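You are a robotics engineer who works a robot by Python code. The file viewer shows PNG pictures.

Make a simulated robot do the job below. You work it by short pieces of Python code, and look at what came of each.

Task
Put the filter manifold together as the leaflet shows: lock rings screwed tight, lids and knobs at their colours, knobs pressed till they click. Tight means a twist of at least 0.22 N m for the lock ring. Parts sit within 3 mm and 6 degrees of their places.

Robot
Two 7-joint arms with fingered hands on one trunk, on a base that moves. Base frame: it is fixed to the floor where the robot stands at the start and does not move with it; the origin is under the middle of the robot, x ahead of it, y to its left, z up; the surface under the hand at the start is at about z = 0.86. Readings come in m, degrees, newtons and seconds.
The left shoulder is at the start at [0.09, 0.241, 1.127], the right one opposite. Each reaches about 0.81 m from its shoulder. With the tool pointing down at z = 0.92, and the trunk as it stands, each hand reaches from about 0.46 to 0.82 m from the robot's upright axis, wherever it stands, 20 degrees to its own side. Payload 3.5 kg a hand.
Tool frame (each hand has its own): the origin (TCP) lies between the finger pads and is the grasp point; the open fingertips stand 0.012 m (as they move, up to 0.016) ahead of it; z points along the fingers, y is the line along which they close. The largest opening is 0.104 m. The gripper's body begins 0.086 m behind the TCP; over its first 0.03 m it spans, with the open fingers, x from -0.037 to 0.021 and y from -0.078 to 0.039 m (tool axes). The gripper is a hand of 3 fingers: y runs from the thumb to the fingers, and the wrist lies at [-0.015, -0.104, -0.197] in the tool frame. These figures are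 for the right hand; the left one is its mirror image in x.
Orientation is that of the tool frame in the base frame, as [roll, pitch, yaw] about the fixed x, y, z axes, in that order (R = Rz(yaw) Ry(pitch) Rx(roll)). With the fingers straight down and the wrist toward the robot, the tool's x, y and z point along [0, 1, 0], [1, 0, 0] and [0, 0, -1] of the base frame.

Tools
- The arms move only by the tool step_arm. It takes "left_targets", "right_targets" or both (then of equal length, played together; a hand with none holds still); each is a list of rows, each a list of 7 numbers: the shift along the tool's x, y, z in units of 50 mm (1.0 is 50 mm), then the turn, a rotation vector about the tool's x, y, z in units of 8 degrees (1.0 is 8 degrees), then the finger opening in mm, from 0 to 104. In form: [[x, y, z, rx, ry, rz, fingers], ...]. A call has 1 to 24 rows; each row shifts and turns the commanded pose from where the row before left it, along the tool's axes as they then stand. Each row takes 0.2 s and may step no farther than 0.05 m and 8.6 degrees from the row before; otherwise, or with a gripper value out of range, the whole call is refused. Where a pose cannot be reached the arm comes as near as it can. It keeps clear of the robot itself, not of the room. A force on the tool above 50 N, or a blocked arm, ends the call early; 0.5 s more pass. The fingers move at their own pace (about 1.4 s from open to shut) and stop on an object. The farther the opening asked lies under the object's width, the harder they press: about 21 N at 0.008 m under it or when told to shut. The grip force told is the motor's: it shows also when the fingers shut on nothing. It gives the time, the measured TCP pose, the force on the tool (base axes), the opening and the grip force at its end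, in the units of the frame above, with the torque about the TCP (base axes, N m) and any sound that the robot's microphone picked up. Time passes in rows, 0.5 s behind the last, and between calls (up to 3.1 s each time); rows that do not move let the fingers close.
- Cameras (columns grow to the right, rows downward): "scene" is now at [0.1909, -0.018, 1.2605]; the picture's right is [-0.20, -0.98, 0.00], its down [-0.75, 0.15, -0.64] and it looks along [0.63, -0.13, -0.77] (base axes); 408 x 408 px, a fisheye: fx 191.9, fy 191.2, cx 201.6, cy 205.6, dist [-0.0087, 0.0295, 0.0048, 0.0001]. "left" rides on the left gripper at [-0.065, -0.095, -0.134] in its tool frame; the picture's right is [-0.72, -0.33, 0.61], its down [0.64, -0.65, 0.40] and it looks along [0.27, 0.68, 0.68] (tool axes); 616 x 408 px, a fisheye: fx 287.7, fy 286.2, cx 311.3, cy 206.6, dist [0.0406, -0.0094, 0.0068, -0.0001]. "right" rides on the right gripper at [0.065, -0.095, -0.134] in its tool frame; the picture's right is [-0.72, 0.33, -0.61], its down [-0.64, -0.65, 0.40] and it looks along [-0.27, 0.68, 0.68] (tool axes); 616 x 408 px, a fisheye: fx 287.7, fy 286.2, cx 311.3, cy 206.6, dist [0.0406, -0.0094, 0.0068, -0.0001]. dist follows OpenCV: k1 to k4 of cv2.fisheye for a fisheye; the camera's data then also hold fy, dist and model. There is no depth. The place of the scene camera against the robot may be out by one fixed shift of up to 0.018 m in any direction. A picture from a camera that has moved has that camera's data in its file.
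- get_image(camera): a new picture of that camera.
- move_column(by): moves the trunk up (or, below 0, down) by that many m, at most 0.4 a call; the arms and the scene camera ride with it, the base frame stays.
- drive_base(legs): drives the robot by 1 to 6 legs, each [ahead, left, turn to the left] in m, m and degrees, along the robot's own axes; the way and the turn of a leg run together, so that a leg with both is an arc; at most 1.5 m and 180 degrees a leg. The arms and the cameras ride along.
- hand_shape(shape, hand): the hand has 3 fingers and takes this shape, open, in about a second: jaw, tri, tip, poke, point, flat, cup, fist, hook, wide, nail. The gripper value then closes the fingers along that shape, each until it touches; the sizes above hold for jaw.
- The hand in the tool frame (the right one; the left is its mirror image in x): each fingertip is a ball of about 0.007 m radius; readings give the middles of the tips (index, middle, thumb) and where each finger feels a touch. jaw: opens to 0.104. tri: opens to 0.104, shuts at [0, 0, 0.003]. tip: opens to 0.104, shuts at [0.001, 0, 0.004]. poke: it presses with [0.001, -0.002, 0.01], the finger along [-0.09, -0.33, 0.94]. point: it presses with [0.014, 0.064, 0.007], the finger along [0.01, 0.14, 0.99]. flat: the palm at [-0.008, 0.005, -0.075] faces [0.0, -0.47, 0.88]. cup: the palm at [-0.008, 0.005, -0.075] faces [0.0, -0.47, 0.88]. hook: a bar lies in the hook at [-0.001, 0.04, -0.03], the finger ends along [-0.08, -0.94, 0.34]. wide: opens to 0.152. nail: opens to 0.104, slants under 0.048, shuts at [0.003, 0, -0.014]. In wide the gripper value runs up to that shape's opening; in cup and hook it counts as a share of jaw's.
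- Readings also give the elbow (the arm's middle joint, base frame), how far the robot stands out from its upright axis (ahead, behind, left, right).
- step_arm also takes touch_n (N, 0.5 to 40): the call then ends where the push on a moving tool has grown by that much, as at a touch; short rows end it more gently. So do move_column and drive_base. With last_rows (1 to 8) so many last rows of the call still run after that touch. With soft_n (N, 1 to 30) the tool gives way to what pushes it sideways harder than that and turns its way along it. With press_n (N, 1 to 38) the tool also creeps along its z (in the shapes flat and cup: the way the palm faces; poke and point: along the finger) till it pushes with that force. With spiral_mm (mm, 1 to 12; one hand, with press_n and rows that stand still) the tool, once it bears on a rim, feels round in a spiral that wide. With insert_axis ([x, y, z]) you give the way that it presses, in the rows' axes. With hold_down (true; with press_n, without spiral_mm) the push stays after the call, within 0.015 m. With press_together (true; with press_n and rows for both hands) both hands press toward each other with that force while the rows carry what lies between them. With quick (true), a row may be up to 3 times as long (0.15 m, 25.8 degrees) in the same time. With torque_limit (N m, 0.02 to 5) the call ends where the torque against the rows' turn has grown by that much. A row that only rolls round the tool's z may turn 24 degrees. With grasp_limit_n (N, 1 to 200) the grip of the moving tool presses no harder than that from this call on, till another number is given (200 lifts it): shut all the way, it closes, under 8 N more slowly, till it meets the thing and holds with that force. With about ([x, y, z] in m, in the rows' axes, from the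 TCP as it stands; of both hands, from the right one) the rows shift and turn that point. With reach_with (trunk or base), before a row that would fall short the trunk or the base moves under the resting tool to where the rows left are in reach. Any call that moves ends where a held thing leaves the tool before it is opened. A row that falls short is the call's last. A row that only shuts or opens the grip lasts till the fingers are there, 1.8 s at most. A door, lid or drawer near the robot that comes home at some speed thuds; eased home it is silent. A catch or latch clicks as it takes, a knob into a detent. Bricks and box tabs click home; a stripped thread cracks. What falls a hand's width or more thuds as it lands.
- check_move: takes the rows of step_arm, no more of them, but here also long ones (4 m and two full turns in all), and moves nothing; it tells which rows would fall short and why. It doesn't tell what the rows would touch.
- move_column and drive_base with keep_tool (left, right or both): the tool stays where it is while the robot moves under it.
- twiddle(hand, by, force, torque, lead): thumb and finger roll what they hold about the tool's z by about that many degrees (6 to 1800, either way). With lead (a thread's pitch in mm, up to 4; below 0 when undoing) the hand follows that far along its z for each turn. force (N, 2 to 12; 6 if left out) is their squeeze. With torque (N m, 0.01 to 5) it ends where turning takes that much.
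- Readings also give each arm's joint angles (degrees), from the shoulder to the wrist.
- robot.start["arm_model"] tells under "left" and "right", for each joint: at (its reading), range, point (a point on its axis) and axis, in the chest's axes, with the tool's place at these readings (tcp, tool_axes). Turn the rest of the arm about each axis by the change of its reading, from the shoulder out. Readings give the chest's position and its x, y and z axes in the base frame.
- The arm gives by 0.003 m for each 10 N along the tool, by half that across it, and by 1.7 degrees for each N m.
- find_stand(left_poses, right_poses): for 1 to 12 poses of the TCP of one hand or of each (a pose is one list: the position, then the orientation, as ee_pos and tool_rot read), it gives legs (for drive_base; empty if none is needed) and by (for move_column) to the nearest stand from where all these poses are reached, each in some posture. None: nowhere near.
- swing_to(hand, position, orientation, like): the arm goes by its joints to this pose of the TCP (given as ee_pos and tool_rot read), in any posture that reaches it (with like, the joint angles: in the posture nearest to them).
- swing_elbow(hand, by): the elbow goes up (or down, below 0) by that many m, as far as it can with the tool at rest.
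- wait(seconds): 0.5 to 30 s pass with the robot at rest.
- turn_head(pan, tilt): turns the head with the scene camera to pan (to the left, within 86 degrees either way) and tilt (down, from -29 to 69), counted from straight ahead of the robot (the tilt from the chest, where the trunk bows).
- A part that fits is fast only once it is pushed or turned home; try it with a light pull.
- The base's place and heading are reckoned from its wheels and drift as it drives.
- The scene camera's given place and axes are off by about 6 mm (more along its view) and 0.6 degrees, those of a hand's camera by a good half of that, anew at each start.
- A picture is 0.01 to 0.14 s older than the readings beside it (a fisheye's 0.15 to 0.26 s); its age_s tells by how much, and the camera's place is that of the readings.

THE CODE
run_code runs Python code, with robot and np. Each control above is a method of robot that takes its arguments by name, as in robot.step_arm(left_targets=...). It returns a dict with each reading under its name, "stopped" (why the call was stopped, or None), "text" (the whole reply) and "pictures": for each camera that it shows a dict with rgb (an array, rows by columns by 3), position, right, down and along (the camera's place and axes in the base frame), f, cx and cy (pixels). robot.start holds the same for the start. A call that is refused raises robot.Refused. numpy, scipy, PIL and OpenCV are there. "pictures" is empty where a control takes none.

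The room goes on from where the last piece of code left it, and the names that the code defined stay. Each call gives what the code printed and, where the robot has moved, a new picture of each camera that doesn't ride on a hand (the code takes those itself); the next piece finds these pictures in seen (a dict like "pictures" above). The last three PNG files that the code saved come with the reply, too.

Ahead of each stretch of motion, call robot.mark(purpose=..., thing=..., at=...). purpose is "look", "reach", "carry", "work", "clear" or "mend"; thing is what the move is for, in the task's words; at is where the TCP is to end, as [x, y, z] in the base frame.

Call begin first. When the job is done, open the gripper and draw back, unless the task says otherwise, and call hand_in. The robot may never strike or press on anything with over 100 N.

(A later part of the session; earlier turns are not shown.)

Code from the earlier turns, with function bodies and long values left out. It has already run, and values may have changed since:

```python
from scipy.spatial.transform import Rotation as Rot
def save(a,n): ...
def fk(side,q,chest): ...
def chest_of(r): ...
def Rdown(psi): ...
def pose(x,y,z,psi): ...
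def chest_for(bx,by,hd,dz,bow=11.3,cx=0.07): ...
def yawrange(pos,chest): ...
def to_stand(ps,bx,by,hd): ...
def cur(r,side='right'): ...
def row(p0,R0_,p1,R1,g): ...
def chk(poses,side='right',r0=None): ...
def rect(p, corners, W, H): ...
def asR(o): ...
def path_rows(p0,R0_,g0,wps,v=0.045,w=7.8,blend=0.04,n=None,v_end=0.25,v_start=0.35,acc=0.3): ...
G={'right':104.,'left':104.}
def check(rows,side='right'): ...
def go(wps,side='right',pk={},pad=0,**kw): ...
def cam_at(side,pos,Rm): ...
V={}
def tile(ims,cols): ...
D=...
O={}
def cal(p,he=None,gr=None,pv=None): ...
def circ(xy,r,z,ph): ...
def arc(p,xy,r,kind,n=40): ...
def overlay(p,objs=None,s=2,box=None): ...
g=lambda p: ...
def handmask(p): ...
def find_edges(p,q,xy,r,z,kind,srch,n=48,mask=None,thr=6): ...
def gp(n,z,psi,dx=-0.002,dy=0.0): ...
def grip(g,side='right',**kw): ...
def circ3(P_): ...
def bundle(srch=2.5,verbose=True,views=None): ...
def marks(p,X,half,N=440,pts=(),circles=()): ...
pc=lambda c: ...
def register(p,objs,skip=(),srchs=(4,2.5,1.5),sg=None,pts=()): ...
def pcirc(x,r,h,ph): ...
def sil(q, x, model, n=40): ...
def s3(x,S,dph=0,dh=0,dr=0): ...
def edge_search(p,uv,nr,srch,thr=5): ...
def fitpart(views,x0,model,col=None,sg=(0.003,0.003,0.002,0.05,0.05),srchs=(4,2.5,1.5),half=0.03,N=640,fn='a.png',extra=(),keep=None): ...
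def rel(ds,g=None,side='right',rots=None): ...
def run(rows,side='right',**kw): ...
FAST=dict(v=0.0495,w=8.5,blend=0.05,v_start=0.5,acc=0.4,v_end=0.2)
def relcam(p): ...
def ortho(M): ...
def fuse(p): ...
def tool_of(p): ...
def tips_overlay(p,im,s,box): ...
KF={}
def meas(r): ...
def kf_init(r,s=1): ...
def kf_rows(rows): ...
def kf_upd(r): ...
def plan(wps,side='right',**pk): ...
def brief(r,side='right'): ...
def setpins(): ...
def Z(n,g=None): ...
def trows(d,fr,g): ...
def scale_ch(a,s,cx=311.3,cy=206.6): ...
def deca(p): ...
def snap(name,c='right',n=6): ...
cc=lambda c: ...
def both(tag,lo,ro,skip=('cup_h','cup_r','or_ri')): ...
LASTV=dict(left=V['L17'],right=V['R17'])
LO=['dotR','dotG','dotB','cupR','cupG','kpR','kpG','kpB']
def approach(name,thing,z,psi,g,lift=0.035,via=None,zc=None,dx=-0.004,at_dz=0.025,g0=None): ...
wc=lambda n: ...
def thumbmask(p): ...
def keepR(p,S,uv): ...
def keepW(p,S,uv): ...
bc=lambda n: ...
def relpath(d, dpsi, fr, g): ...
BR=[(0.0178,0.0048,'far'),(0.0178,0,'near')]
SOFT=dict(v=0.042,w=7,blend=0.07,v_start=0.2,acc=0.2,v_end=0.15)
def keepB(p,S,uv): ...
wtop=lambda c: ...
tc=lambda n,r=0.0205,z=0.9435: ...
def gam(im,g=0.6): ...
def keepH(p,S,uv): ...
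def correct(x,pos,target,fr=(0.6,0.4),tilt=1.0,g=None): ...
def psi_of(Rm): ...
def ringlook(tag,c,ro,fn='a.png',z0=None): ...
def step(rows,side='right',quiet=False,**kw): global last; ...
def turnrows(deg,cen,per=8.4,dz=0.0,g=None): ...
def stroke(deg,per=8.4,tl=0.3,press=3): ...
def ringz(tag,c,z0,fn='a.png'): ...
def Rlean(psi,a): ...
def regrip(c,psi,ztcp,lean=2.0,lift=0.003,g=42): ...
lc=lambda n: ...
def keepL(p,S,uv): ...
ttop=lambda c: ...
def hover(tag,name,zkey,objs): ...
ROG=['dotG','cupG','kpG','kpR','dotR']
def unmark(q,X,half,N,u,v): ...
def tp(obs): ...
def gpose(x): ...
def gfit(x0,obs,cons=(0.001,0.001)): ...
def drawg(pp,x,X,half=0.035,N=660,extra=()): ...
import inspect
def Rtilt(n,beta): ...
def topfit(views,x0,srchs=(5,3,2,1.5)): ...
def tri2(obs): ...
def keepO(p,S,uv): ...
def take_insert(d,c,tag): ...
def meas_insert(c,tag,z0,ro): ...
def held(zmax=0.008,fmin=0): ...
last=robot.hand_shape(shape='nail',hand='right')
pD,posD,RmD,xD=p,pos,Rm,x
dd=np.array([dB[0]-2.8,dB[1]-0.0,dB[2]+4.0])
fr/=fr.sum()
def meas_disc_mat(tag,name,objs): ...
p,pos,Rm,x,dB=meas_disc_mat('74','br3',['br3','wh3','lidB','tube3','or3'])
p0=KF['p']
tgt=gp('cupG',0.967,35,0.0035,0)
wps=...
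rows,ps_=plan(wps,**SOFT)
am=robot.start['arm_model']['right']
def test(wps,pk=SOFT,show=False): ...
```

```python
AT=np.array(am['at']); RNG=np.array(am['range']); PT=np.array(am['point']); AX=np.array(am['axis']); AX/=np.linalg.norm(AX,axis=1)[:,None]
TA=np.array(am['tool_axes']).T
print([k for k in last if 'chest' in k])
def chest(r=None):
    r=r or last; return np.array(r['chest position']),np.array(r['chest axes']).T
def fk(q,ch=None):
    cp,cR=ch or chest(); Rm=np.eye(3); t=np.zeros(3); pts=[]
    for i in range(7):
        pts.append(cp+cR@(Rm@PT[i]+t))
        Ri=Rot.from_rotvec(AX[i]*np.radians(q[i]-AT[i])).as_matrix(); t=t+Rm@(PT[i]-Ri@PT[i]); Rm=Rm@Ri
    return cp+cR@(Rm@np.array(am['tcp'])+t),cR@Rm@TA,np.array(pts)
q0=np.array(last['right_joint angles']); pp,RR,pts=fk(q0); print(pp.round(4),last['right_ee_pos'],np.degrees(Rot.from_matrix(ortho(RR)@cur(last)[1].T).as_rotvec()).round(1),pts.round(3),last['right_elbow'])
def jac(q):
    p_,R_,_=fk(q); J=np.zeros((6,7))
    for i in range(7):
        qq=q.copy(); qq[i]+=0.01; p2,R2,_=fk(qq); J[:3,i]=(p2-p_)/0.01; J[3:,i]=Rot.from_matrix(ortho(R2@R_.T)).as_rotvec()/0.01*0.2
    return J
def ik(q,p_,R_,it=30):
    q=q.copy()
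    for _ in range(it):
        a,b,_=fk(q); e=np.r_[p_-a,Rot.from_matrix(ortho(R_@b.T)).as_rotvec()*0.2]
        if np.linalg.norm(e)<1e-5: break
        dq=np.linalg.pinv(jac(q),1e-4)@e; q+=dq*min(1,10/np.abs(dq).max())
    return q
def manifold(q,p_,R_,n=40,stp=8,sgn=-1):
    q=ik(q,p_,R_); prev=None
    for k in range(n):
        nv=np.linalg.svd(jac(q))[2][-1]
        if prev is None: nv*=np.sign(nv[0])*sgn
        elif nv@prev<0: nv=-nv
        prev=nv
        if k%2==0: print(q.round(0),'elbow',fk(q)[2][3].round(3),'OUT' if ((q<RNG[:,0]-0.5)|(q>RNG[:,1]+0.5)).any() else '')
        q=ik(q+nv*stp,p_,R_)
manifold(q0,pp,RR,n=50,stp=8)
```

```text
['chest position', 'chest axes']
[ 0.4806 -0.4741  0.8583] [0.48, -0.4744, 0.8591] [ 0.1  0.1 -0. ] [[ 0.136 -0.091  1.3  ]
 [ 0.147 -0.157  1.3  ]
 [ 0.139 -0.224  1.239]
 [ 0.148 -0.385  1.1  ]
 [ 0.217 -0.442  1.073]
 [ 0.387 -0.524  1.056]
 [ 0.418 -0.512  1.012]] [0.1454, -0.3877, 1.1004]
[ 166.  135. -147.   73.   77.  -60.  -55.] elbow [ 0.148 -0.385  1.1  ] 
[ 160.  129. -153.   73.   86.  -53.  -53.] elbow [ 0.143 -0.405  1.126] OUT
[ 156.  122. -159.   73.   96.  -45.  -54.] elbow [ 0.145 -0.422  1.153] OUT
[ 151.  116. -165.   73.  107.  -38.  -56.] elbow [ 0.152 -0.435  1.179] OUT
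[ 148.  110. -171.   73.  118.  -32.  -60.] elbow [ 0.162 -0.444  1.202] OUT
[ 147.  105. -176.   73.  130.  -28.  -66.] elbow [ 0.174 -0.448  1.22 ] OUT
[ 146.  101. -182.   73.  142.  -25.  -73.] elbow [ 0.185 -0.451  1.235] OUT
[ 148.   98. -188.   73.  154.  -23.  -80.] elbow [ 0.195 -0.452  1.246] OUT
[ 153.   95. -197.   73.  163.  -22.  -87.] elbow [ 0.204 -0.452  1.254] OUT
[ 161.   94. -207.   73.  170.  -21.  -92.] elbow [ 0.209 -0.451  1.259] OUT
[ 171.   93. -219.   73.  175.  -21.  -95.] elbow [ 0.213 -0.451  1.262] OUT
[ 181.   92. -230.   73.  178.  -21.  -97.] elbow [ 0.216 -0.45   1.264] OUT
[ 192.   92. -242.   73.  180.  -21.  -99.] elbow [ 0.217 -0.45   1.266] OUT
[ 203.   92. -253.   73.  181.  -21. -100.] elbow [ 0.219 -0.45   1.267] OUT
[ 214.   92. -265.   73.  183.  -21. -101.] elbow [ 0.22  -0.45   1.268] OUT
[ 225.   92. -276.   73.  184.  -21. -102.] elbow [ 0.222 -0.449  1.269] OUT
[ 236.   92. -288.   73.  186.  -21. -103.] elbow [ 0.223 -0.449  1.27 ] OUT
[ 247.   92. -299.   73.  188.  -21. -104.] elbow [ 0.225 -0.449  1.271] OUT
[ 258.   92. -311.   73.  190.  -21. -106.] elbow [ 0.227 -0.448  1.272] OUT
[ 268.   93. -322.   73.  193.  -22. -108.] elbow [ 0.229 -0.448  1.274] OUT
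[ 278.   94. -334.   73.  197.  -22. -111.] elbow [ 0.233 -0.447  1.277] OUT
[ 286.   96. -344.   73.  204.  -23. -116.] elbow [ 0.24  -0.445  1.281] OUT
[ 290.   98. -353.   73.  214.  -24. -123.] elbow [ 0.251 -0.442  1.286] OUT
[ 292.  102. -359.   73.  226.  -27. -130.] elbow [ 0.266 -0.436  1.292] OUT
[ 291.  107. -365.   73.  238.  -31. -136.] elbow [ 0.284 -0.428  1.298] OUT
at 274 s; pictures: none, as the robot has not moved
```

```python
def mtrace(q,p_,R_,n=60,stp=5,sgn=-1):
    q=ik(q,p_,R_); prev=None; out=[]
    for k in range(n):
        nv=np.linalg.svd(jac(q))[2][-1]
        if prev is None: nv*=np.sign(nv[1])*sgn
        elif nv@prev<0: nv=-nv
        prev=nv; out.append(np.r_[q,fk(q)[2][3]]); q=ik(q+nv*stp,p_,R_)
    return np.array(out)
for dxyz,psi_ in [((0,0,0.03),20),((0,0,0.05),20),((0,0,0.07),20),((0,0,0.09),20),((0.01,0.03,0.07),20),((0.02,0.06,0.07),20),((0,0,0.03),5),((0,0,0.07),5)]:
    qq=q0.copy()
    for f in np.linspace(0.2,1,5): qq=ik(qq,pp+np.array(dxyz)*f,Rdown(20+(psi_-20)*f))
    M=mtrace(qq,pp+dxyz,Rdown(psi_),n=44)
    print(dxyz,psi_,'min q3',M[:,2].min().round(0),'max q5',M[:,4].max().round(0))
    for m in M[::6]: print('    ',m[:7].round(0),m[7:].round(3))
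```

```text
(0, 0, 0.03) 20 min q3 -159.0 max q5 174.0
     [ 163.  133. -144.   78.   77.  -63.  -50.] [ 0.141 -0.394  1.11 ]
     [ 151.  121. -153.   78.   94.  -48.  -49.] [ 0.137 -0.428  1.165]
     [ 139.  110. -159.   78.  114.  -35.  -54.] [ 0.152 -0.448  1.216]
     [ 126.  101. -158.   78.  135.  -27.  -65.] [ 0.173 -0.455  1.252]
     [ 108.   96. -149.   78.  153.  -23.  -77.] [ 0.19  -0.456  1.272]
     [  88.   94. -131.   78.  163.  -22.  -84.] [ 0.199 -0.455  1.281]
     [  66.   93. -112.   78.  169.  -21.  -88.] [ 0.204 -0.455  1.285]
     [ 44.  93. -92.  78. 173. -21. -91.] [ 0.208 -0.454  1.288]
(0, 0, 0.05) 20 min q3 -151.0 max q5 173.0
     [ 161.  132. -142.   81.   77.  -65.  -48.] [ 0.138 -0.399  1.117]
     [ 147.  120. -149.   81.   94.  -49.  -46.] [ 0.132 -0.432  1.174]
     [ 132.  109. -150.   81.  112.  -36.  -51.] [ 0.146 -0.451  1.227]
     [ 114.  102. -144.   81.  130.  -28.  -60.] [ 0.165 -0.457  1.262]
     [  94.   98. -131.   81.  145.  -24.  -69.] [ 0.179 -0.458  1.281]
     [  73.   96. -114.   81.  155.  -23.  -76.] [ 0.189 -0.457  1.291]
     [ 52.  96. -96.  81. 163. -22. -82.] [ 0.196 -0.456  1.299]
     [ 31.  96. -77.  81. 171. -21. -89.] [ 0.204 -0.455  1.305]
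(0, 0, 0.07) 20 min q3 -145.0 max q5 175.0
     [ 160.  131. -139.   83.   78.  -67.  -45.] [ 0.135 -0.403  1.123]
     [ 144.  119. -144.   83.   94.  -51.  -44.] [ 0.128 -0.436  1.182]
     [ 126.  109. -143.   83.  110.  -38.  -48.] [ 0.14  -0.453  1.235]
     [ 106.  103. -134.   83.  126.  -30.  -55.] [ 0.157 -0.459  1.27 ]
     [  85.  100. -119.   83.  139.  -26.  -63.] [ 0.17  -0.459  1.29 ]
     [  64.   99. -103.   83.  150.  -24.  -71.] [ 0.181 -0.458  1.303]
     [ 43.  98. -86.  83. 161. -22. -79.] [ 0.191 -0.457  1.313]
     [ 23.  99. -70.  83. 172. -22. -88.] [ 0.202 -0.454  1.323]
(0, 0, 0.09) 20 min q3 -140.0 max q5 177.0
     [ 158.  130. -137.   86.   78.  -69.  -43.] [ 0.133 -0.408  1.13 ]
     [ 141.  119. -140.   86.   93.  -53.  -42.] [ 0.125 -0.439  1.19 ]
     [ 122.  110. -136.   86.  109.  -40.  -45.] [ 0.134 -0.454  1.242]
     [ 101.  104. -125.   86.  123.  -32.  -52.] [ 0.149 -0.459  1.277]
     [  79.  102. -110.   86.  135.  -28.  -59.] [ 0.162 -0.46   1.299]
     [ 58. 101. -95.  86. 147. -25. -67.] [ 0.174 -0.459  1.315]
     [ 38. 101. -79.  86. 159. -23. -76.] [ 0.186 -0.456  1.328]
     [ 19. 102. -65.  86. 174. -22. -87.] [ 0.2   -0.453  1.341]
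(0.01, 0.03, 0.07) 20 min q3 -147.0 max q5 164.0
     [ 160.  132. -142.   89.   74.  -65.  -39.] [ 0.134 -0.399  1.117]
     [ 145.  119. -147.   89.   88.  -49.  -36.] [ 0.129 -0.435  1.18 ]
     [ 127.  109. -144.   89.  103.  -35.  -38.] [ 0.144 -0.454  1.237]
     [ 106.  102. -133.   89.  117.  -27.  -44.] [ 0.161 -0.459  1.271]
     [  84.   99. -118.   89.  128.  -22.  -51.] [ 0.174 -0.459  1.29 ]
     [  63.   98. -100.   89.  138.  -20.  -58.] [ 0.184 -0.458  1.303]
     [ 43.  98. -83.  89. 149. -18. -66.] [ 0.193 -0.456  1.313]
     [ 23.  99. -67.  89. 161. -16. -76.] [ 0.203 -0.454  1.323]
(0.02, 0.06, 0.07) 20 min q3 -150.0 max q5 144.0
     [ 161.  133. -146.   94.   70.  -65.  -33.] [ 0.137 -0.395  1.112]
     [ 147.  119. -150.   94.   83.  -48.  -28.] [ 0.134 -0.434  1.177]
     [ 128.  107. -147.   94.   96.  -33.  -28.] [ 0.151 -0.454  1.238]
     [ 107.  101. -134.   94.  107.  -24.  -32.] [ 0.169 -0.458  1.272]
     [  85.   98. -117.   94.  115.  -20.  -36.] [ 0.181 -0.458  1.29 ]
     [ 63.  97. -98.  94. 122. -17. -41.] [ 0.189 -0.457  1.301]
     [ 42.  97. -80.  94. 130. -15. -47.] [ 0.197 -0.456  1.31 ]
     [ 22.  98. -63.  94. 142. -13. -56.] [ 0.206 -0.454  1.32 ]
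(0, 0, 0.03) 5 min q3 -154.0 max q5 171.0
     [ 160.  137. -142.   86.   65.  -58.  -30.] [ 0.123 -0.384  1.101]
     [ 146.  124. -150.   86.   78.  -41.  -23.] [ 0.118 -0.426  1.162]
     [ 131.  110. -154.   86.   92.  -25.  -20.] [ 0.139 -0.45   1.224]
     [ 112.  101. -147.   86.  109.  -15.  -26.] [ 0.165 -0.457  1.263]
     [  94.   98. -135.   86.  124.  -10.  -37.] [ 0.18  -0.458  1.28 ]
     [  76.   96. -120.   86.  139.   -8.  -48.] [ 0.189 -0.457  1.288]
     [  59.   95. -105.   86.  153.   -7.  -61.] [ 0.195 -0.456  1.294]
     [ 42.  95. -90.  86. 168.  -6. -74.] [ 0.201 -0.456  1.298]
(0, 0, 0.07) 5 min q3 -142.0 max q5 163.0
     [ 157.  134. -138.   91.   66.  -62.  -25.] [ 0.118 -0.395  1.114]
     [ 140.  122. -142.   91.   78.  -46.  -19.] [ 0.111 -0.433  1.179]
     [ 120.  111. -139.   91.   90.  -31.  -16.] [ 0.126 -0.453  1.239]
     [  98.  105. -127.   91.  101.  -21.  -18.] [ 0.146 -0.459  1.278]
     [  76.  102. -112.   91.  111.  -15.  -24.] [ 0.162 -0.46   1.3  ]
     [ 56. 101. -97.  91. 124. -11. -33.] [ 0.175 -0.459  1.314]
     [ 40. 101. -84.  91. 140.  -9. -46.] [ 0.185 -0.457  1.324]
     [ 27. 101. -74.  91. 159.  -7. -63.] [ 0.194 -0.455  1.332]
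at 274 s; pictures: none, as the robot has not moved
```

```python
import time
for lift in (0.10,0.14):
  for psi1,mid in [(20,[0.50,-0.30,0]),(0,[0.50,-0.33,0]),(35,[0.50,-0.30,0]),(20,[0.60,-0.40,0]),(-10,[0.45,-0.33,0])]:
    mid=np.array(mid); mid[2]=p0[2]+lift+0.02
    print(lift,psi1,mid.round(3),end=' ')
    test([(p0+[0,0,lift],(20+psi1)/2,0),(mid,psi1,0),(tgt+[0,-0.03,0.014],35,0),(tgt,35,0)],dict(SOFT,v=0.048,blend=0.04))
```

```text
0.1 20 [ 0.5   -0.3    0.978] 20 every row is in reach
0.1 0 [ 0.5   -0.33   0.978] 20 every row is in reach
0.1 35 [ 0.5   -0.3    0.978] 20 every row is in reach
0.1 20 [ 0.6   -0.4    0.978] 21 right hand would fall short: row 6, 7, 8, 9, 10, 11, 12, 13, 14, 15, 16, 17, 18, 19, 20, 21 (row 6: joint 1, 3 at its end (1 is at the shoulder); short by 0.038 m and 0.0 degrees; another posture of the arm reaches the last pose; 
0.1 -10 [ 0.45  -0.33   0.978] 20 every row is in reach
0.14 20 [ 0.5   -0.3    1.018] 20 every row is in reach
0.14 0 [ 0.5   -0.33   1.018] 20 every row is in reach
0.14 35 [ 0.5   -0.3    1.018] 20 every row is in reach
0.14 20 [ 0.6   -0.4    1.018] 22 every row is in reach
0.14 -10 [ 0.45  -0.33   1.018] 21 every row is in reach
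at 274 s; pictures: scene
```

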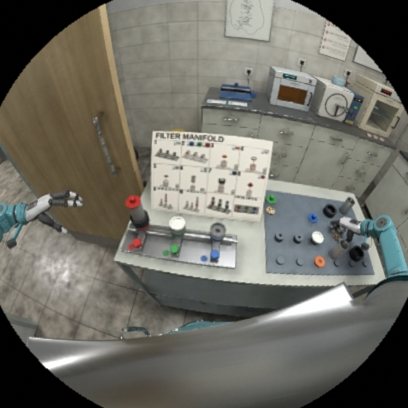

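```python
p0=KF['p'].copy(); tgt=gp('cupG',0.968,35,0.004,0)
pre=trows([0,0,-15],[0.2,0.33,0.47],0)
rows,ps_=path_rows(p0+[0,0,0.015],KF['R'],0,[(p0+[0,0,0.112],20,0),(np.array([0.50,-0.30,0.98]),27,0),(tgt+[0,-0.03,0.014],35,0),(tgt,35,0)],**dict(SOFT,v=0.048,blend=0.04,v_start=0.28))
rows=pre+rows; print(len(rows)); print(check(rows))
assert len(rows)<=24
robot.mark(purpose='carry',thing='brass disc to the green station',at=(tgt-[0,0,0.012]).tolist())
run(rows+Z(min(1,24-len(rows)),0))
def meas_disc(c,tag,ro):
    p,l=both(tag,LO,ro); pos,Rm=tool_of(p)
    x=fitpart([p,l],np.r_[pos+Rm@[0.004,0,-0.004],0,0],BR,None,sg=(0.003,0.003,0.002,0.04,0.04),half=0.035,extra=wtop(c),keep=keepB)
    print('off cup',((x[:2]-O['cup'+c]['xy'])*1000).round(1),'in tool',(Rm.T@(x[:3]-pos)*1000).round(1)); return p,l,pos,Rm,x
if not last['stopped']:
    O['br3']['gone']=True
    p,l,pos,Rm,x=meas_disc('G','75',ROG)
```

```text
22
every row is in reach
t=278.6 right p=[0.5134, 0.1431, 0.968] rpy=[179.9, 0.1, 125.0] F=[0.3, 0.5, -0.2] M=[-0.01, 0.01, 0.01] w=0.0291 gf=6.0 stop=None
    {"right joints allow a turn about the tool's z of": [150.0, -40.0]} touch [[0.0014, 0.0171, -0.0085], None, [0.0007, -0.0187, -0.0069]] q [90.2, 20.6, -112.0, 107.0, 39.5, -57.7, 82.4]
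Traceback (most recent call last):
  File "code32", line 5, in run
    return step(rows,side,**kw)
  File "code78", line 15, in step
    z=kf_upd(r)
  File "code35", line 15, in kf_upd
    p,Rm=meas(r); z=np.r_[p-KF['p'],Rot.from_matrix(Rm@KF['R'].T).as_rotvec()]
         ~~~~^^^
  File "code35", line 4, in meas
    p1,R1=cur(r); p2,R2_,_,_=fk('right',r['right_joint angles'],chest_of(r))
                             ~~^^^^^^^^^^^^^^^^^^^^^^^^^^^^^^^^^^^^^^^^^^^^^
TypeError: fk() takes from 1 to 2 positional arguments but 3 were given
at 279 s; pictures: scene
```

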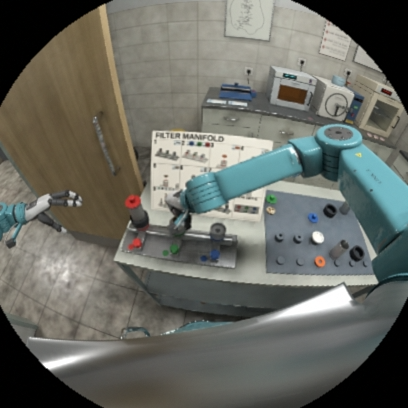

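```python
import linecache, re, ast
src={k:''.join(v[2]) for k,v in linecache.cache.items() if k.startswith('code') and len(v)>2}
print(len(src))
for k,s in src.items():
    for m in re.finditer(r'^def (fk|ik|jac|chest|test|manifold|held|tri2|topfit)\(.*',s,re.M): print(k,m.group(0))
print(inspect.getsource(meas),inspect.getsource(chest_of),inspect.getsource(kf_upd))
# globals that the helpers use
import types
used={}
def names(co):
    s=set(co.co_names)
    for c in co.co_consts:
        if isinstance(c,types.CodeType): s|=names(c)
    return s
for n_,f_ in list(globals().items()):
    if isinstance(f_,types.FunctionType) and f_.__code__.co_filename.startswith('code'):
        for u in names(f_.__code__):
            if u in globals() and not isinstance(globals()[u],(types.FunctionType,types.ModuleType,type)): used.setdefault(u,[]).append(n_)
print(used)
```

```text
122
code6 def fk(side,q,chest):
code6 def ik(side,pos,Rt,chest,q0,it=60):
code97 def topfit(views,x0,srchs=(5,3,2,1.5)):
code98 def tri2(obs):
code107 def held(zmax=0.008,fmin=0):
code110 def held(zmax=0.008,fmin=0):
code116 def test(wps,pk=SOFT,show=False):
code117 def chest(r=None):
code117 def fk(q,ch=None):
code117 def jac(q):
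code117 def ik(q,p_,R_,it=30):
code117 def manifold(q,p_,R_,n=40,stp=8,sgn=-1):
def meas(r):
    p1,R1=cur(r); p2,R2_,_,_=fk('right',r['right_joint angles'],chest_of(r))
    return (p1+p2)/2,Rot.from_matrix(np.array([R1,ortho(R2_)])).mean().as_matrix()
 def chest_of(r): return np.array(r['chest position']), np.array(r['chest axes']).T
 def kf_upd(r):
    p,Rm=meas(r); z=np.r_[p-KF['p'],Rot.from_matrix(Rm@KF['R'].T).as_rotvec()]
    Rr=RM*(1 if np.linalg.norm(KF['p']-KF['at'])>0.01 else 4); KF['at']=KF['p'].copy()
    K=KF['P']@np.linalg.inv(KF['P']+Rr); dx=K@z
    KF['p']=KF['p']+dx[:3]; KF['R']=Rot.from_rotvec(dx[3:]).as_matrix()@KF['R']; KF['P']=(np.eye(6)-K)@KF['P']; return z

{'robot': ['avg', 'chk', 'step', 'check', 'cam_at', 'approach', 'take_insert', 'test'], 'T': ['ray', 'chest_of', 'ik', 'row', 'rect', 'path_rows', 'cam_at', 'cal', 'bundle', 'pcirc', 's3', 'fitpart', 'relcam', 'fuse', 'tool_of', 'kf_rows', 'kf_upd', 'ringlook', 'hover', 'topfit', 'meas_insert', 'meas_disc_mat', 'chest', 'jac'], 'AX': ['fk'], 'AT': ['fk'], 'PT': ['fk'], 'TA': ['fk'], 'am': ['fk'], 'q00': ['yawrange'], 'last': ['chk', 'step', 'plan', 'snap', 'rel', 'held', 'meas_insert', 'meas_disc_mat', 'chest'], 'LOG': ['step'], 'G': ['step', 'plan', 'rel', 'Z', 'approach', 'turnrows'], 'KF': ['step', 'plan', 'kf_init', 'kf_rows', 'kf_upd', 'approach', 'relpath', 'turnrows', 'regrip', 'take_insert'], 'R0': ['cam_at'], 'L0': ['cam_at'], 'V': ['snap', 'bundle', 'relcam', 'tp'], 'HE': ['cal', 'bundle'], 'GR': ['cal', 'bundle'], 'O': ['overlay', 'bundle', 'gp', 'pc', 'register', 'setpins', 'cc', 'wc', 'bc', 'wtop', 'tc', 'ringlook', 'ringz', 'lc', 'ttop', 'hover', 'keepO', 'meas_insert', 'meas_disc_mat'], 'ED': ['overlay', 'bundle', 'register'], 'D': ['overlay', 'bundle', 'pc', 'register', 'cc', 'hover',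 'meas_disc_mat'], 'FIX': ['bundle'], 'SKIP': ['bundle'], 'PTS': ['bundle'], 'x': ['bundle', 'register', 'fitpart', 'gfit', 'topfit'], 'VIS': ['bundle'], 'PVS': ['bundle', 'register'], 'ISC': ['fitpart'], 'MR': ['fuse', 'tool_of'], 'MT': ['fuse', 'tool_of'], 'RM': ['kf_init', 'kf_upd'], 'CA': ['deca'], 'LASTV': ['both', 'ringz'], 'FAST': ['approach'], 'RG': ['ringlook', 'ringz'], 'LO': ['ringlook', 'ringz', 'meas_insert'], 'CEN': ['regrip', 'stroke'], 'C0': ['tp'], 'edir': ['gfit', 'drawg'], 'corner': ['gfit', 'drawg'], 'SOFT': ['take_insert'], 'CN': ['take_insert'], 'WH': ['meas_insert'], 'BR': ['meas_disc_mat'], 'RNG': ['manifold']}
at 279 s; pictures: none, as the robot has not moved
```

```python
fk2,ik2=fk,ik
tree=ast.parse(src['code6'])
for node in tree.body:
    if isinstance(node,ast.FunctionDef) and node.name in('fk','ik'):
        s=ast.get_source_segment(src['code6'],node); print(s); exec(s)
print(fk('right',last['right_joint angles'],chest_of(last))[0],last['right_ee_pos'])
z_=kf_upd(last); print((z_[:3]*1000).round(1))
def meas_disc(c,tag,ro):
    p,l=both(tag,LO,ro); pos,Rm=tool_of(p)
    x=fitpart([p,l],np.r_[pos+Rm@[0.003,0,-0.004],0,0],BR,None,sg=(0.003,0.003,0.002,0.04,0.04),half=0.035,extra=wtop(c),keep=keepB,srchs=(6,4,2.5,1.5))
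    print('off cup',((x[:2]-O['cup'+c]['xy'])*1000).round(1),'in tool',(Rm.T@(x[:3]-pos)*1000).round(1)); return p,l,pos,Rm,x
O['br3']['gone']=True
p,l,pos,Rm,x=meas_disc('G','75',ROG)
```

```text
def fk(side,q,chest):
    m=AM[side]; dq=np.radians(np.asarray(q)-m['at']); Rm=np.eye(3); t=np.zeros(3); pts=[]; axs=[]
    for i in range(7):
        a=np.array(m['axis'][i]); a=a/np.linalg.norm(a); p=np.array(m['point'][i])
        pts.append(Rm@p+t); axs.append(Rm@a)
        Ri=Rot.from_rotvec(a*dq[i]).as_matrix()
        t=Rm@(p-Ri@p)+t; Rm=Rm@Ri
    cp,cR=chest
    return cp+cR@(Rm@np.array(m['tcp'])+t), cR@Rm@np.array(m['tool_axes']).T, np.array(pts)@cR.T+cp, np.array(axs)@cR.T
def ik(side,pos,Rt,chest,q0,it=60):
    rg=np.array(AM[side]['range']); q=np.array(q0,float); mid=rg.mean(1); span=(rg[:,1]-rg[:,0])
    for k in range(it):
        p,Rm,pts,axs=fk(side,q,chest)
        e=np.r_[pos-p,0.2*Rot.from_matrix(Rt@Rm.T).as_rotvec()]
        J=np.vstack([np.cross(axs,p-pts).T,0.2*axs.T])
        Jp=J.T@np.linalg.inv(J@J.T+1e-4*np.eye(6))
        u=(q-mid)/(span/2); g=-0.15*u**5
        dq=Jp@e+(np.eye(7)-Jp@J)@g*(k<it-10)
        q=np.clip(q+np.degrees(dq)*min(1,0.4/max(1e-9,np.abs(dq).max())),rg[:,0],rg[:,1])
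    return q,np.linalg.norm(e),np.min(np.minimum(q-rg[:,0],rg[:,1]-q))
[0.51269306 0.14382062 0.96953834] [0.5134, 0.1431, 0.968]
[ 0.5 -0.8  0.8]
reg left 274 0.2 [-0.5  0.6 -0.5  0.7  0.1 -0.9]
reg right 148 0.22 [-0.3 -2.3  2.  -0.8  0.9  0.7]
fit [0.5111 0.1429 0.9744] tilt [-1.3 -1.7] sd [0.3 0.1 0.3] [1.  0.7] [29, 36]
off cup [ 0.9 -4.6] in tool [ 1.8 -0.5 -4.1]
at 279 s; pictures: a.png
```

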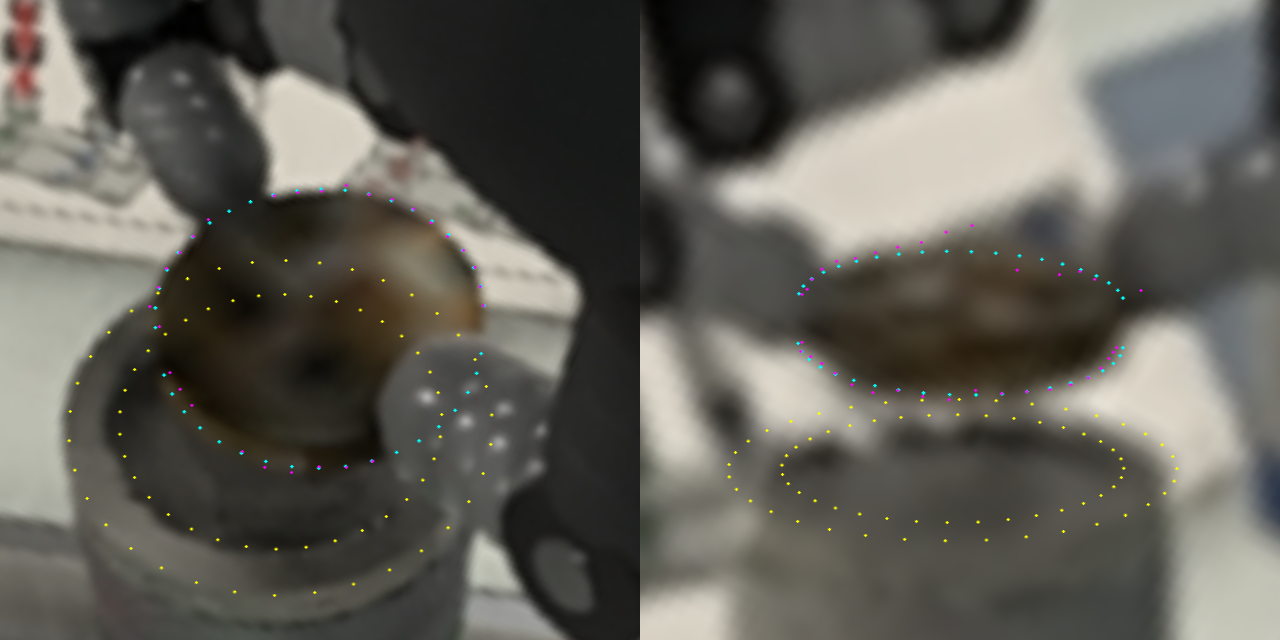

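```python
pD,lD,posD,RmD,xD=p,l,pos,Rm,x
WT=[(0.0245,0,'far'),(0.0187,0,'far'),(0.0187,0,'near'),(0.0245,-0.006,'near')]
xi=fitpart([V['R71'],V['L71']],np.r_[O['cupG']['xy'],0.9612,0,0],[WT[0],WT[1],WT[3]],None,sg=(0.002,0.002,0.001,0.01,0.01),half=0.035,keep=keepR,srchs=(2.5,1.5),fn='b.png')
print('insert off cup',((xi[:2]-O['cupG']['xy'])*1000).round(1))
xi2=fitpart([pD],np.r_[O['cupG']['xy'],0.9612,0,0],[(0.0187,0,'near'),(0.0245,0,'near')],None,sg=(0.002,0.002,0.0005,0.01,0.01),half=0.035,keep=keepB,srchs=(2.5,1.5),fn='a.png')
print('insert off cup',((xi2[:2]-O['cupG']['xy'])*1000).round(1))
```

```text
fit [0.5108 0.1482 0.9611] tilt [0.1 0.3] sd [0.3 0.1 0.3] [0.5 0.4] [31, 48]
insert off cup [0.6 0.7]
fit [0.5102 0.1487 0.9611] tilt [-0.1  0.1] sd [0.3 0.2 0.5] [0.6 0.6] [26]
insert off cup [-0.   1.2]
at 279 s; pictures: b.png, a.png
```

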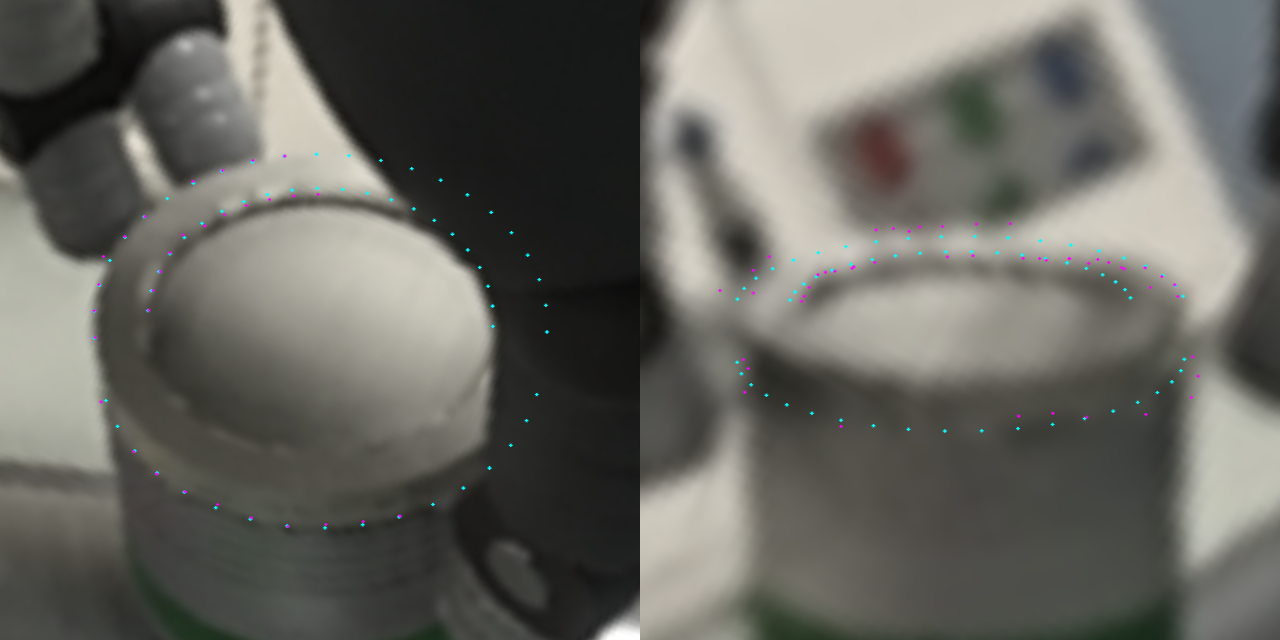

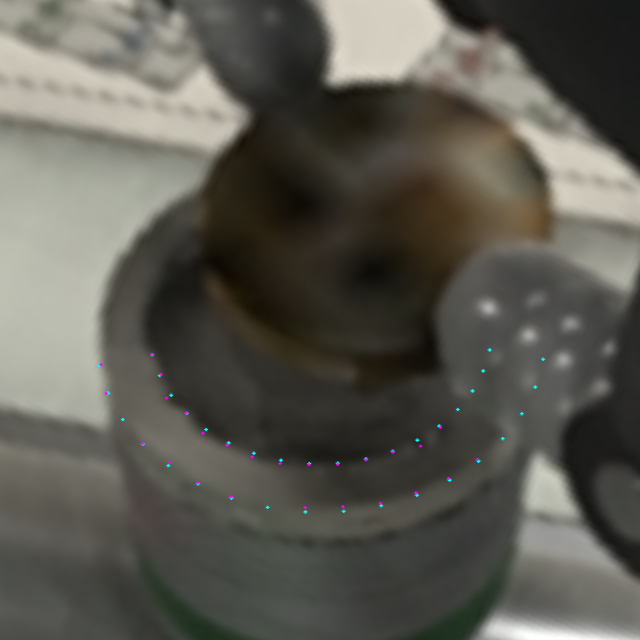

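```python
CI=np.array([0.5105,0.1484])
robot.mark(purpose='carry',thing='brass disc onto the green insert',at=(posD+np.r_[CI,0.9597]-xD[:3]).tolist())
step(correct(xD,posD,np.r_[CI,0.9638],tilt=0,fr=(0.5,0.35,0.15))+Z(2,0))
p,l,pos,Rm,x=meas_disc('G','76',ROG); print('off insert',((x[:2]-CI)*1000).round(1))
```

```text
t=279.7 right p=[0.5117, 0.1484, 0.9571] rpy=[179.8, 0.1, 125.0] F=[-0.23, -0.51, 0.07] M=[0.0, 0.03, 0.03] w=0.0291 gf=6.0 stop=None
    {"right joints allow a turn about the tool's z of": [140.0, -40.0]} touch [[0.0008, 0.0166, -0.0082], None, [0.0011, -0.0194, -0.0068]] q [88.6, 19.5, -112.1, 105.2, 38.2, -57.2, 82.8]
    off cmd [ 0.3 -0.8  0.1] [ 0.12 -0.18  0.01]
reg left 271 0.2 [-0.6  0.6 -0.6  0.6  0.4 -0.3]
reg right 143 0.2 [-0.6  0.4  0.9  0.9  1.4  0.5]
fit [0.5116 0.1511 0.9616] tilt [-4.7 -2.8] sd [0.2 0.2 0.3] [1.  0.7] [27, 36]
off cup [1.4 3.6] in tool [ 1.7 -0.  -3. ]
off insert [1.1 2.7]
at 280 s; pictures: scene, a.png
```

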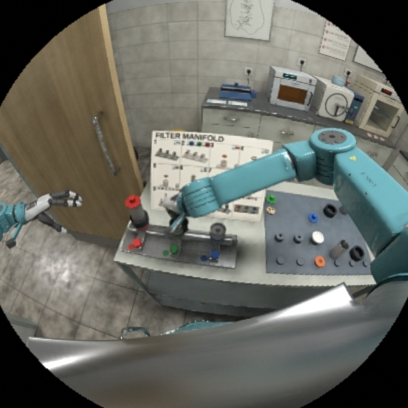

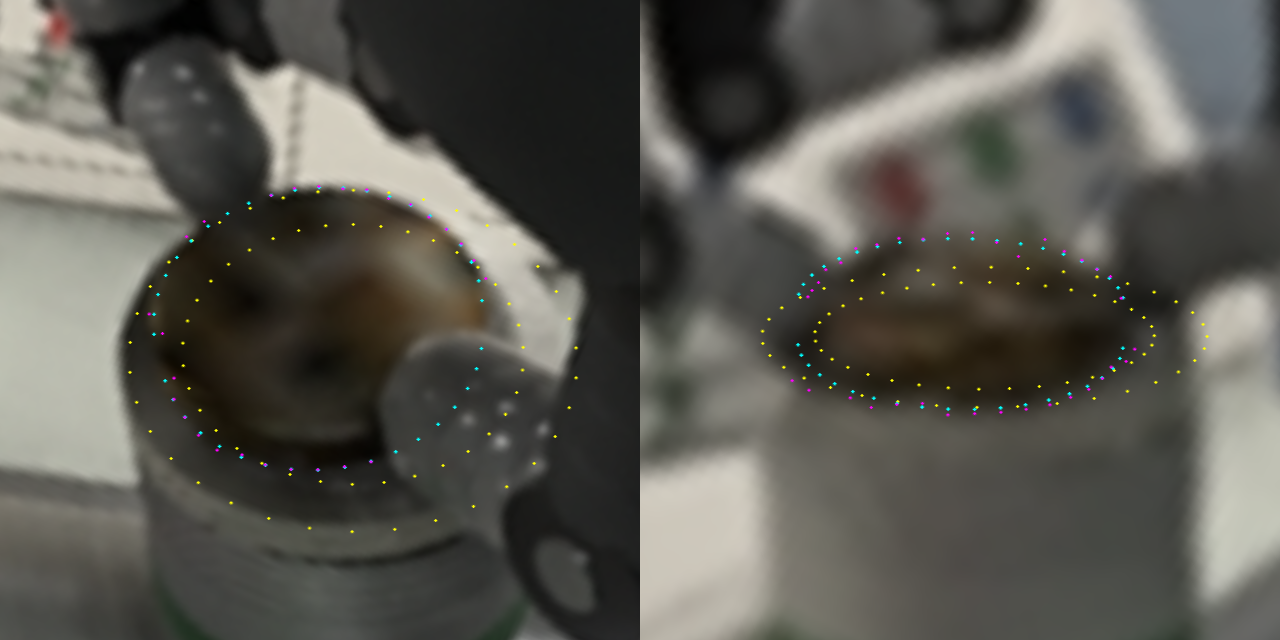

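```python
step(rel([[-0.0009,-0.0024,0.0002]],0)+Z(2,0))
p,l,pos,Rm,x=meas_disc('G','77',ROG); print('off insert',((x[:2]-CI)*1000).round(1))
```

```text
t=280.4 right p=[0.511, 0.1478, 0.958] rpy=[179.9, 0.1, 125.0] F=[0.01, -0.02, -0.22] M=[0.0, 0.03, -0.01] w=0.0291 gf=5.7 stop=None
    {"right joints allow a turn about the tool's z of": [140.0, -40.0]} touch [[0.0007, 0.0175, -0.0078], None, [0.0009, -0.0196, -0.0076]] q [88.5, 19.9, -112.1, 105.7, 38.0, -57.4, 82.9]
    off cmd [0.2 0.4 0.1] [ 0.05 -0.06 -0.02]
reg left 272 0.19 [-0.6  0.6 -0.6  0.6  0.3 -0.6]
reg right 145 0.22 [ 0.6  0.2  0.9  1.1 -0.  -0.1]
fit [0.5107 0.1494 0.9616] tilt [-4.  -3.4] sd [0.3 0.2 0.3] [0.9 0.7] [28, 37]
off cup [0.4 1.9] in tool [ 1.9  0.3 -3. ]
off insert [0.2 1. ]
at 280 s; pictures: scene, a.png
```

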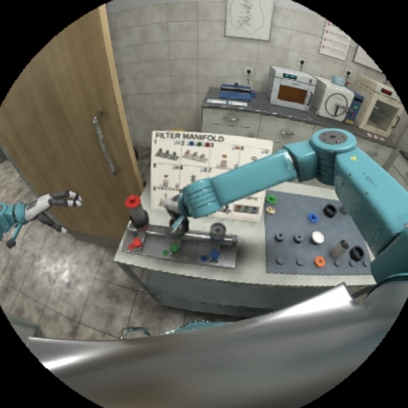

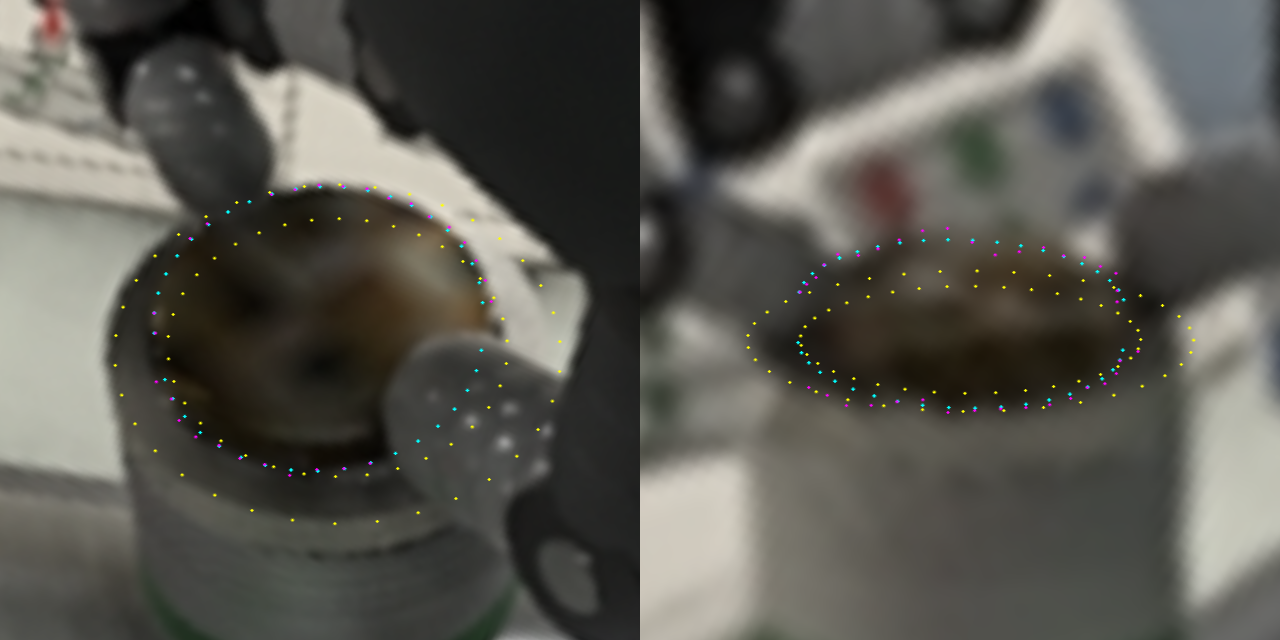

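```python
step(rel([[-0.0002,-0.0009,-0.0003],[0,0,-0.0012],[0,0,-0.0012],[0,0,-0.001]],0)+Z(2,0),touch_n=1.5)
p,l,pos,Rm,x=meas_disc('G','78',ROG); print('off insert',((x[:2]-CI)*1000).round(1))
```

```text
t=282.0 right p=[0.5103, 0.1464, 0.9555] rpy=[179.8, 0.0, 125.0] F=[0.7, 0.12, 2.17] M=[0.02, 0.03, -0.02] w=0.0291 gf=5.6 stop=stopped in row 6 (right hand): the force on the tool changed by as much as was asked; the commanded pose now lies on the row's line, as far along as the tool got
    {"right joints allow a turn about the tool's z of": [140.0, -40.0]} touch [[0.0018, 0.0172, -0.0074], None, [0.0009, -0.018, -0.0076]] q [88.1, 20.0, -112.2, 105.8, 37.5, -57.3, 83.0]
reg left 275 0.2 [-0.5  0.6 -0.6  1.1  0.1 -0.5]
reg right 141 0.19 [-0.1 -0.5  0.9  0.3  0.7  0.3]
fit [0.5091 0.1482 0.9604] tilt [0.5 0.6] sd [0.3 0.2 0.3] [0.9 0.6] [29, 36]
off cup [-1.2  0.7] in tool [ 2.2 -0.4 -4.3]
off insert [-1.4 -0.2]
at 282 s; pictures: scene, a.png
```

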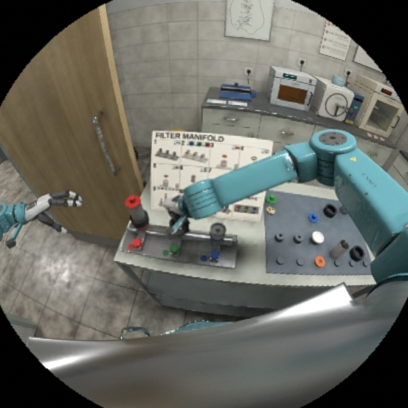

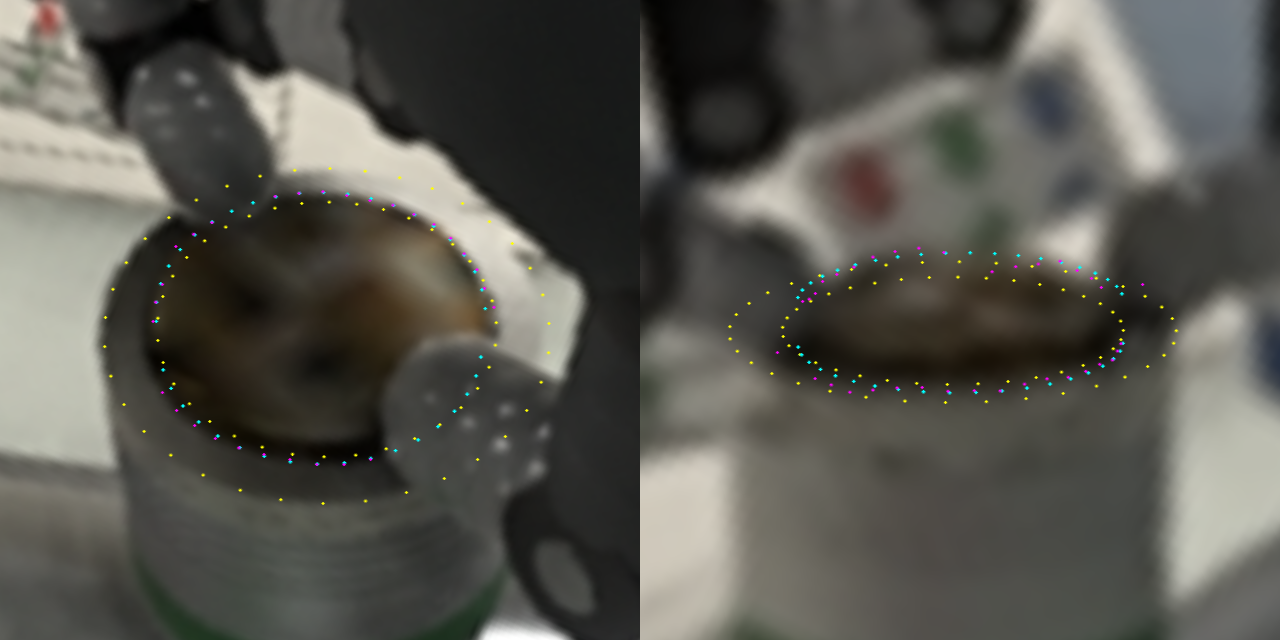

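```python
robot.mark(purpose='clear',thing='brass disc',at=(KF['p']+[0,0,0.001]).tolist())
step([[0,0,-0.6/50,0,0,0,0],[0,0,0,0,0,0,42]]+Z(1,42))
p,l=both('79',LO,ROG); pos,Rm=tool_of(p)
def dtop(c,ctr): return [(ctr,0.0178,0.9645),(ctr,0.0245,0.9613)]
Xc=np.r_[CI,0.962]; Xr=np.r_[O['cupR']['xy'],0.962]
save(tile([gam(marks(p,Xc,0.035,560,circles=dtop('G',CI))),gam(marks(l,Xc,0.035,560,circles=dtop('G',CI))),gam(marks(V['R37'],Xr,0.035,560,circles=dtop('R',Xr[:2]))),gam(marks(V['L37'],Xr,0.035,560,circles=dtop('R',Xr[:2])))],2),'a.png')
```

```text
t=283.7 right p=[0.5102, 0.1463, 0.9558] rpy=[179.9, 0.1, 125.0] F=[0.33, 0.41, 0.0] M=[-0.03, 0.01, 0.03] w=0.0414 gf=0.1 stop=None
    {"right joints allow a turn about the tool's z of": [140.0, -40.0]} touch None q [88.2, 20.0, -112.2, 105.8, 37.5, -57.4, 83.0]
    off cmd [ 0.5 -0.2  0.8] [-0.1  -0.05 -0.03]
reg left 273 0.2 [-0.5  0.6 -0.5  1.   0.2 -0.5]
reg right 142 0.2 [-0.1 -0.5  0.8  0.9  0.5  0.1]
at 284 s; pictures: scene, a.png
```

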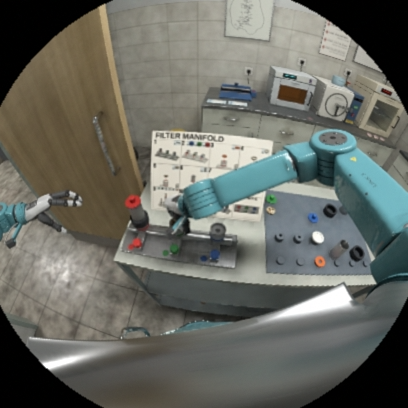

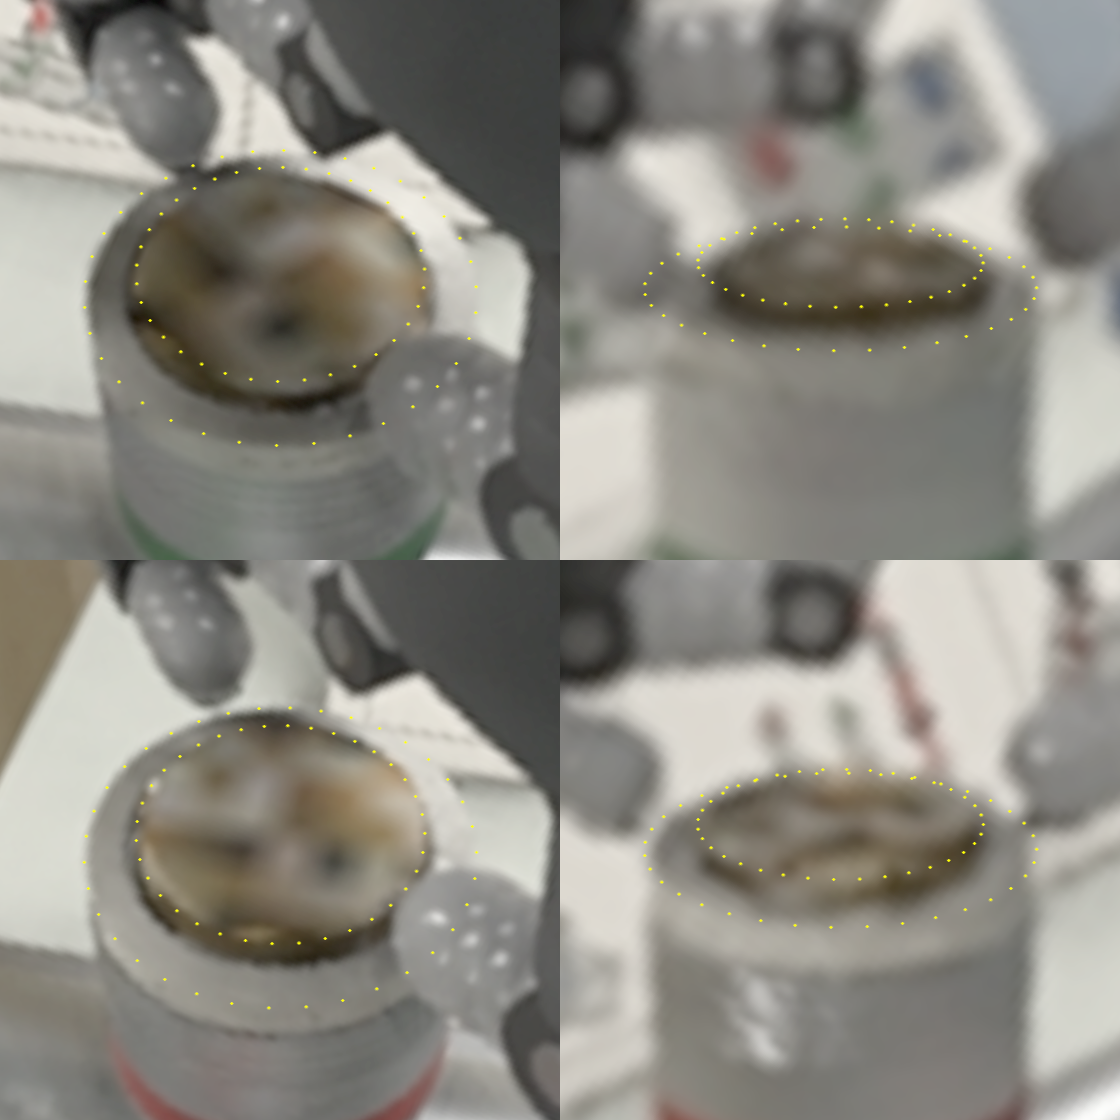

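```python
t=gp('tube3',0.968,10,-0.002)
wps=[(KF['p']+[0,0,0.04],KF['R'],42),(t+[0.008,0.04,0.035],10,46),(t,10,46)]
rows,ps_=plan(wps,**dict(FAST,v_start=0.35)); print(len(rows),check(rows+trows([0,0,52],[0.5,0.5],46)))
robot.mark(purpose='reach',thing='steel tube',at=(t-[0,0,0.052]).tolist())
run(rows)
last=robot.hand_shape(shape='jaw',hand='right'); G['right']=104; brief(last)
p,pos,Rm,d=hover('80','tube3','mat',['tube3','wh3','or3','ring3','lidB'])
l=snap('L80','left'); l['pv']=LASTV['left']['pv'].copy(); register(l,LO,skip=('cup_h','cup_r')); LASTV['left']=l
ims=[gam(marks(l,Xc,0.035,500,circles=dtop('G',CI)))]
for k in ['L38','L39','L40','R40']:
    if k in V: ims.append(gam(marks(V[k],Xr,0.035,500,circles=dtop('R',Xr[:2])))); print(k)
save(tile(ims,3),'a.png')
```

```text
15 every row is in reach
t=287.1 right p=[0.4036, -0.4213, 0.9685] rpy=[-179.8, -0.1, 99.9] F=[0.0, -0.2, -0.8] M=[0.0, 0.0, -0.02] w=0.0438 gf=0.0 stop=None
    {"right joints allow a turn about the tool's z of": [0.0, 0.0]} touch None q [88.9, 121.6, -115.1, 114.6, 86.5, -25.9, -10.3]
    off cmd [ 0.8 -2.   0.7] [ 0.09  0.14 -0.11]
t=288.0 right p=[0.404, -0.421, 0.9686] rpy=[-179.8, 0.0, 99.9] F=[0.5, 0.2, -0.3] M=[0.02, 0.02, 0.02] w=0.0931 gf=0.0 stop=None
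    {} touch None q [88.9, 121.6, -115.1, 114.7, 86.2, -26.0, -10.0]
reg right 165 0.17 [ 0.9 -0.4 -0.5 -0.6 -1.1  1.2]
tube3 in tool [  0.2  -1.8 101.4]
reg left 269 0.19 [-0.5  0.4 -0.6  0.6  0.5 -1.2]
L40
R40
at 288 s; pictures: scene, b.png, a.png
```

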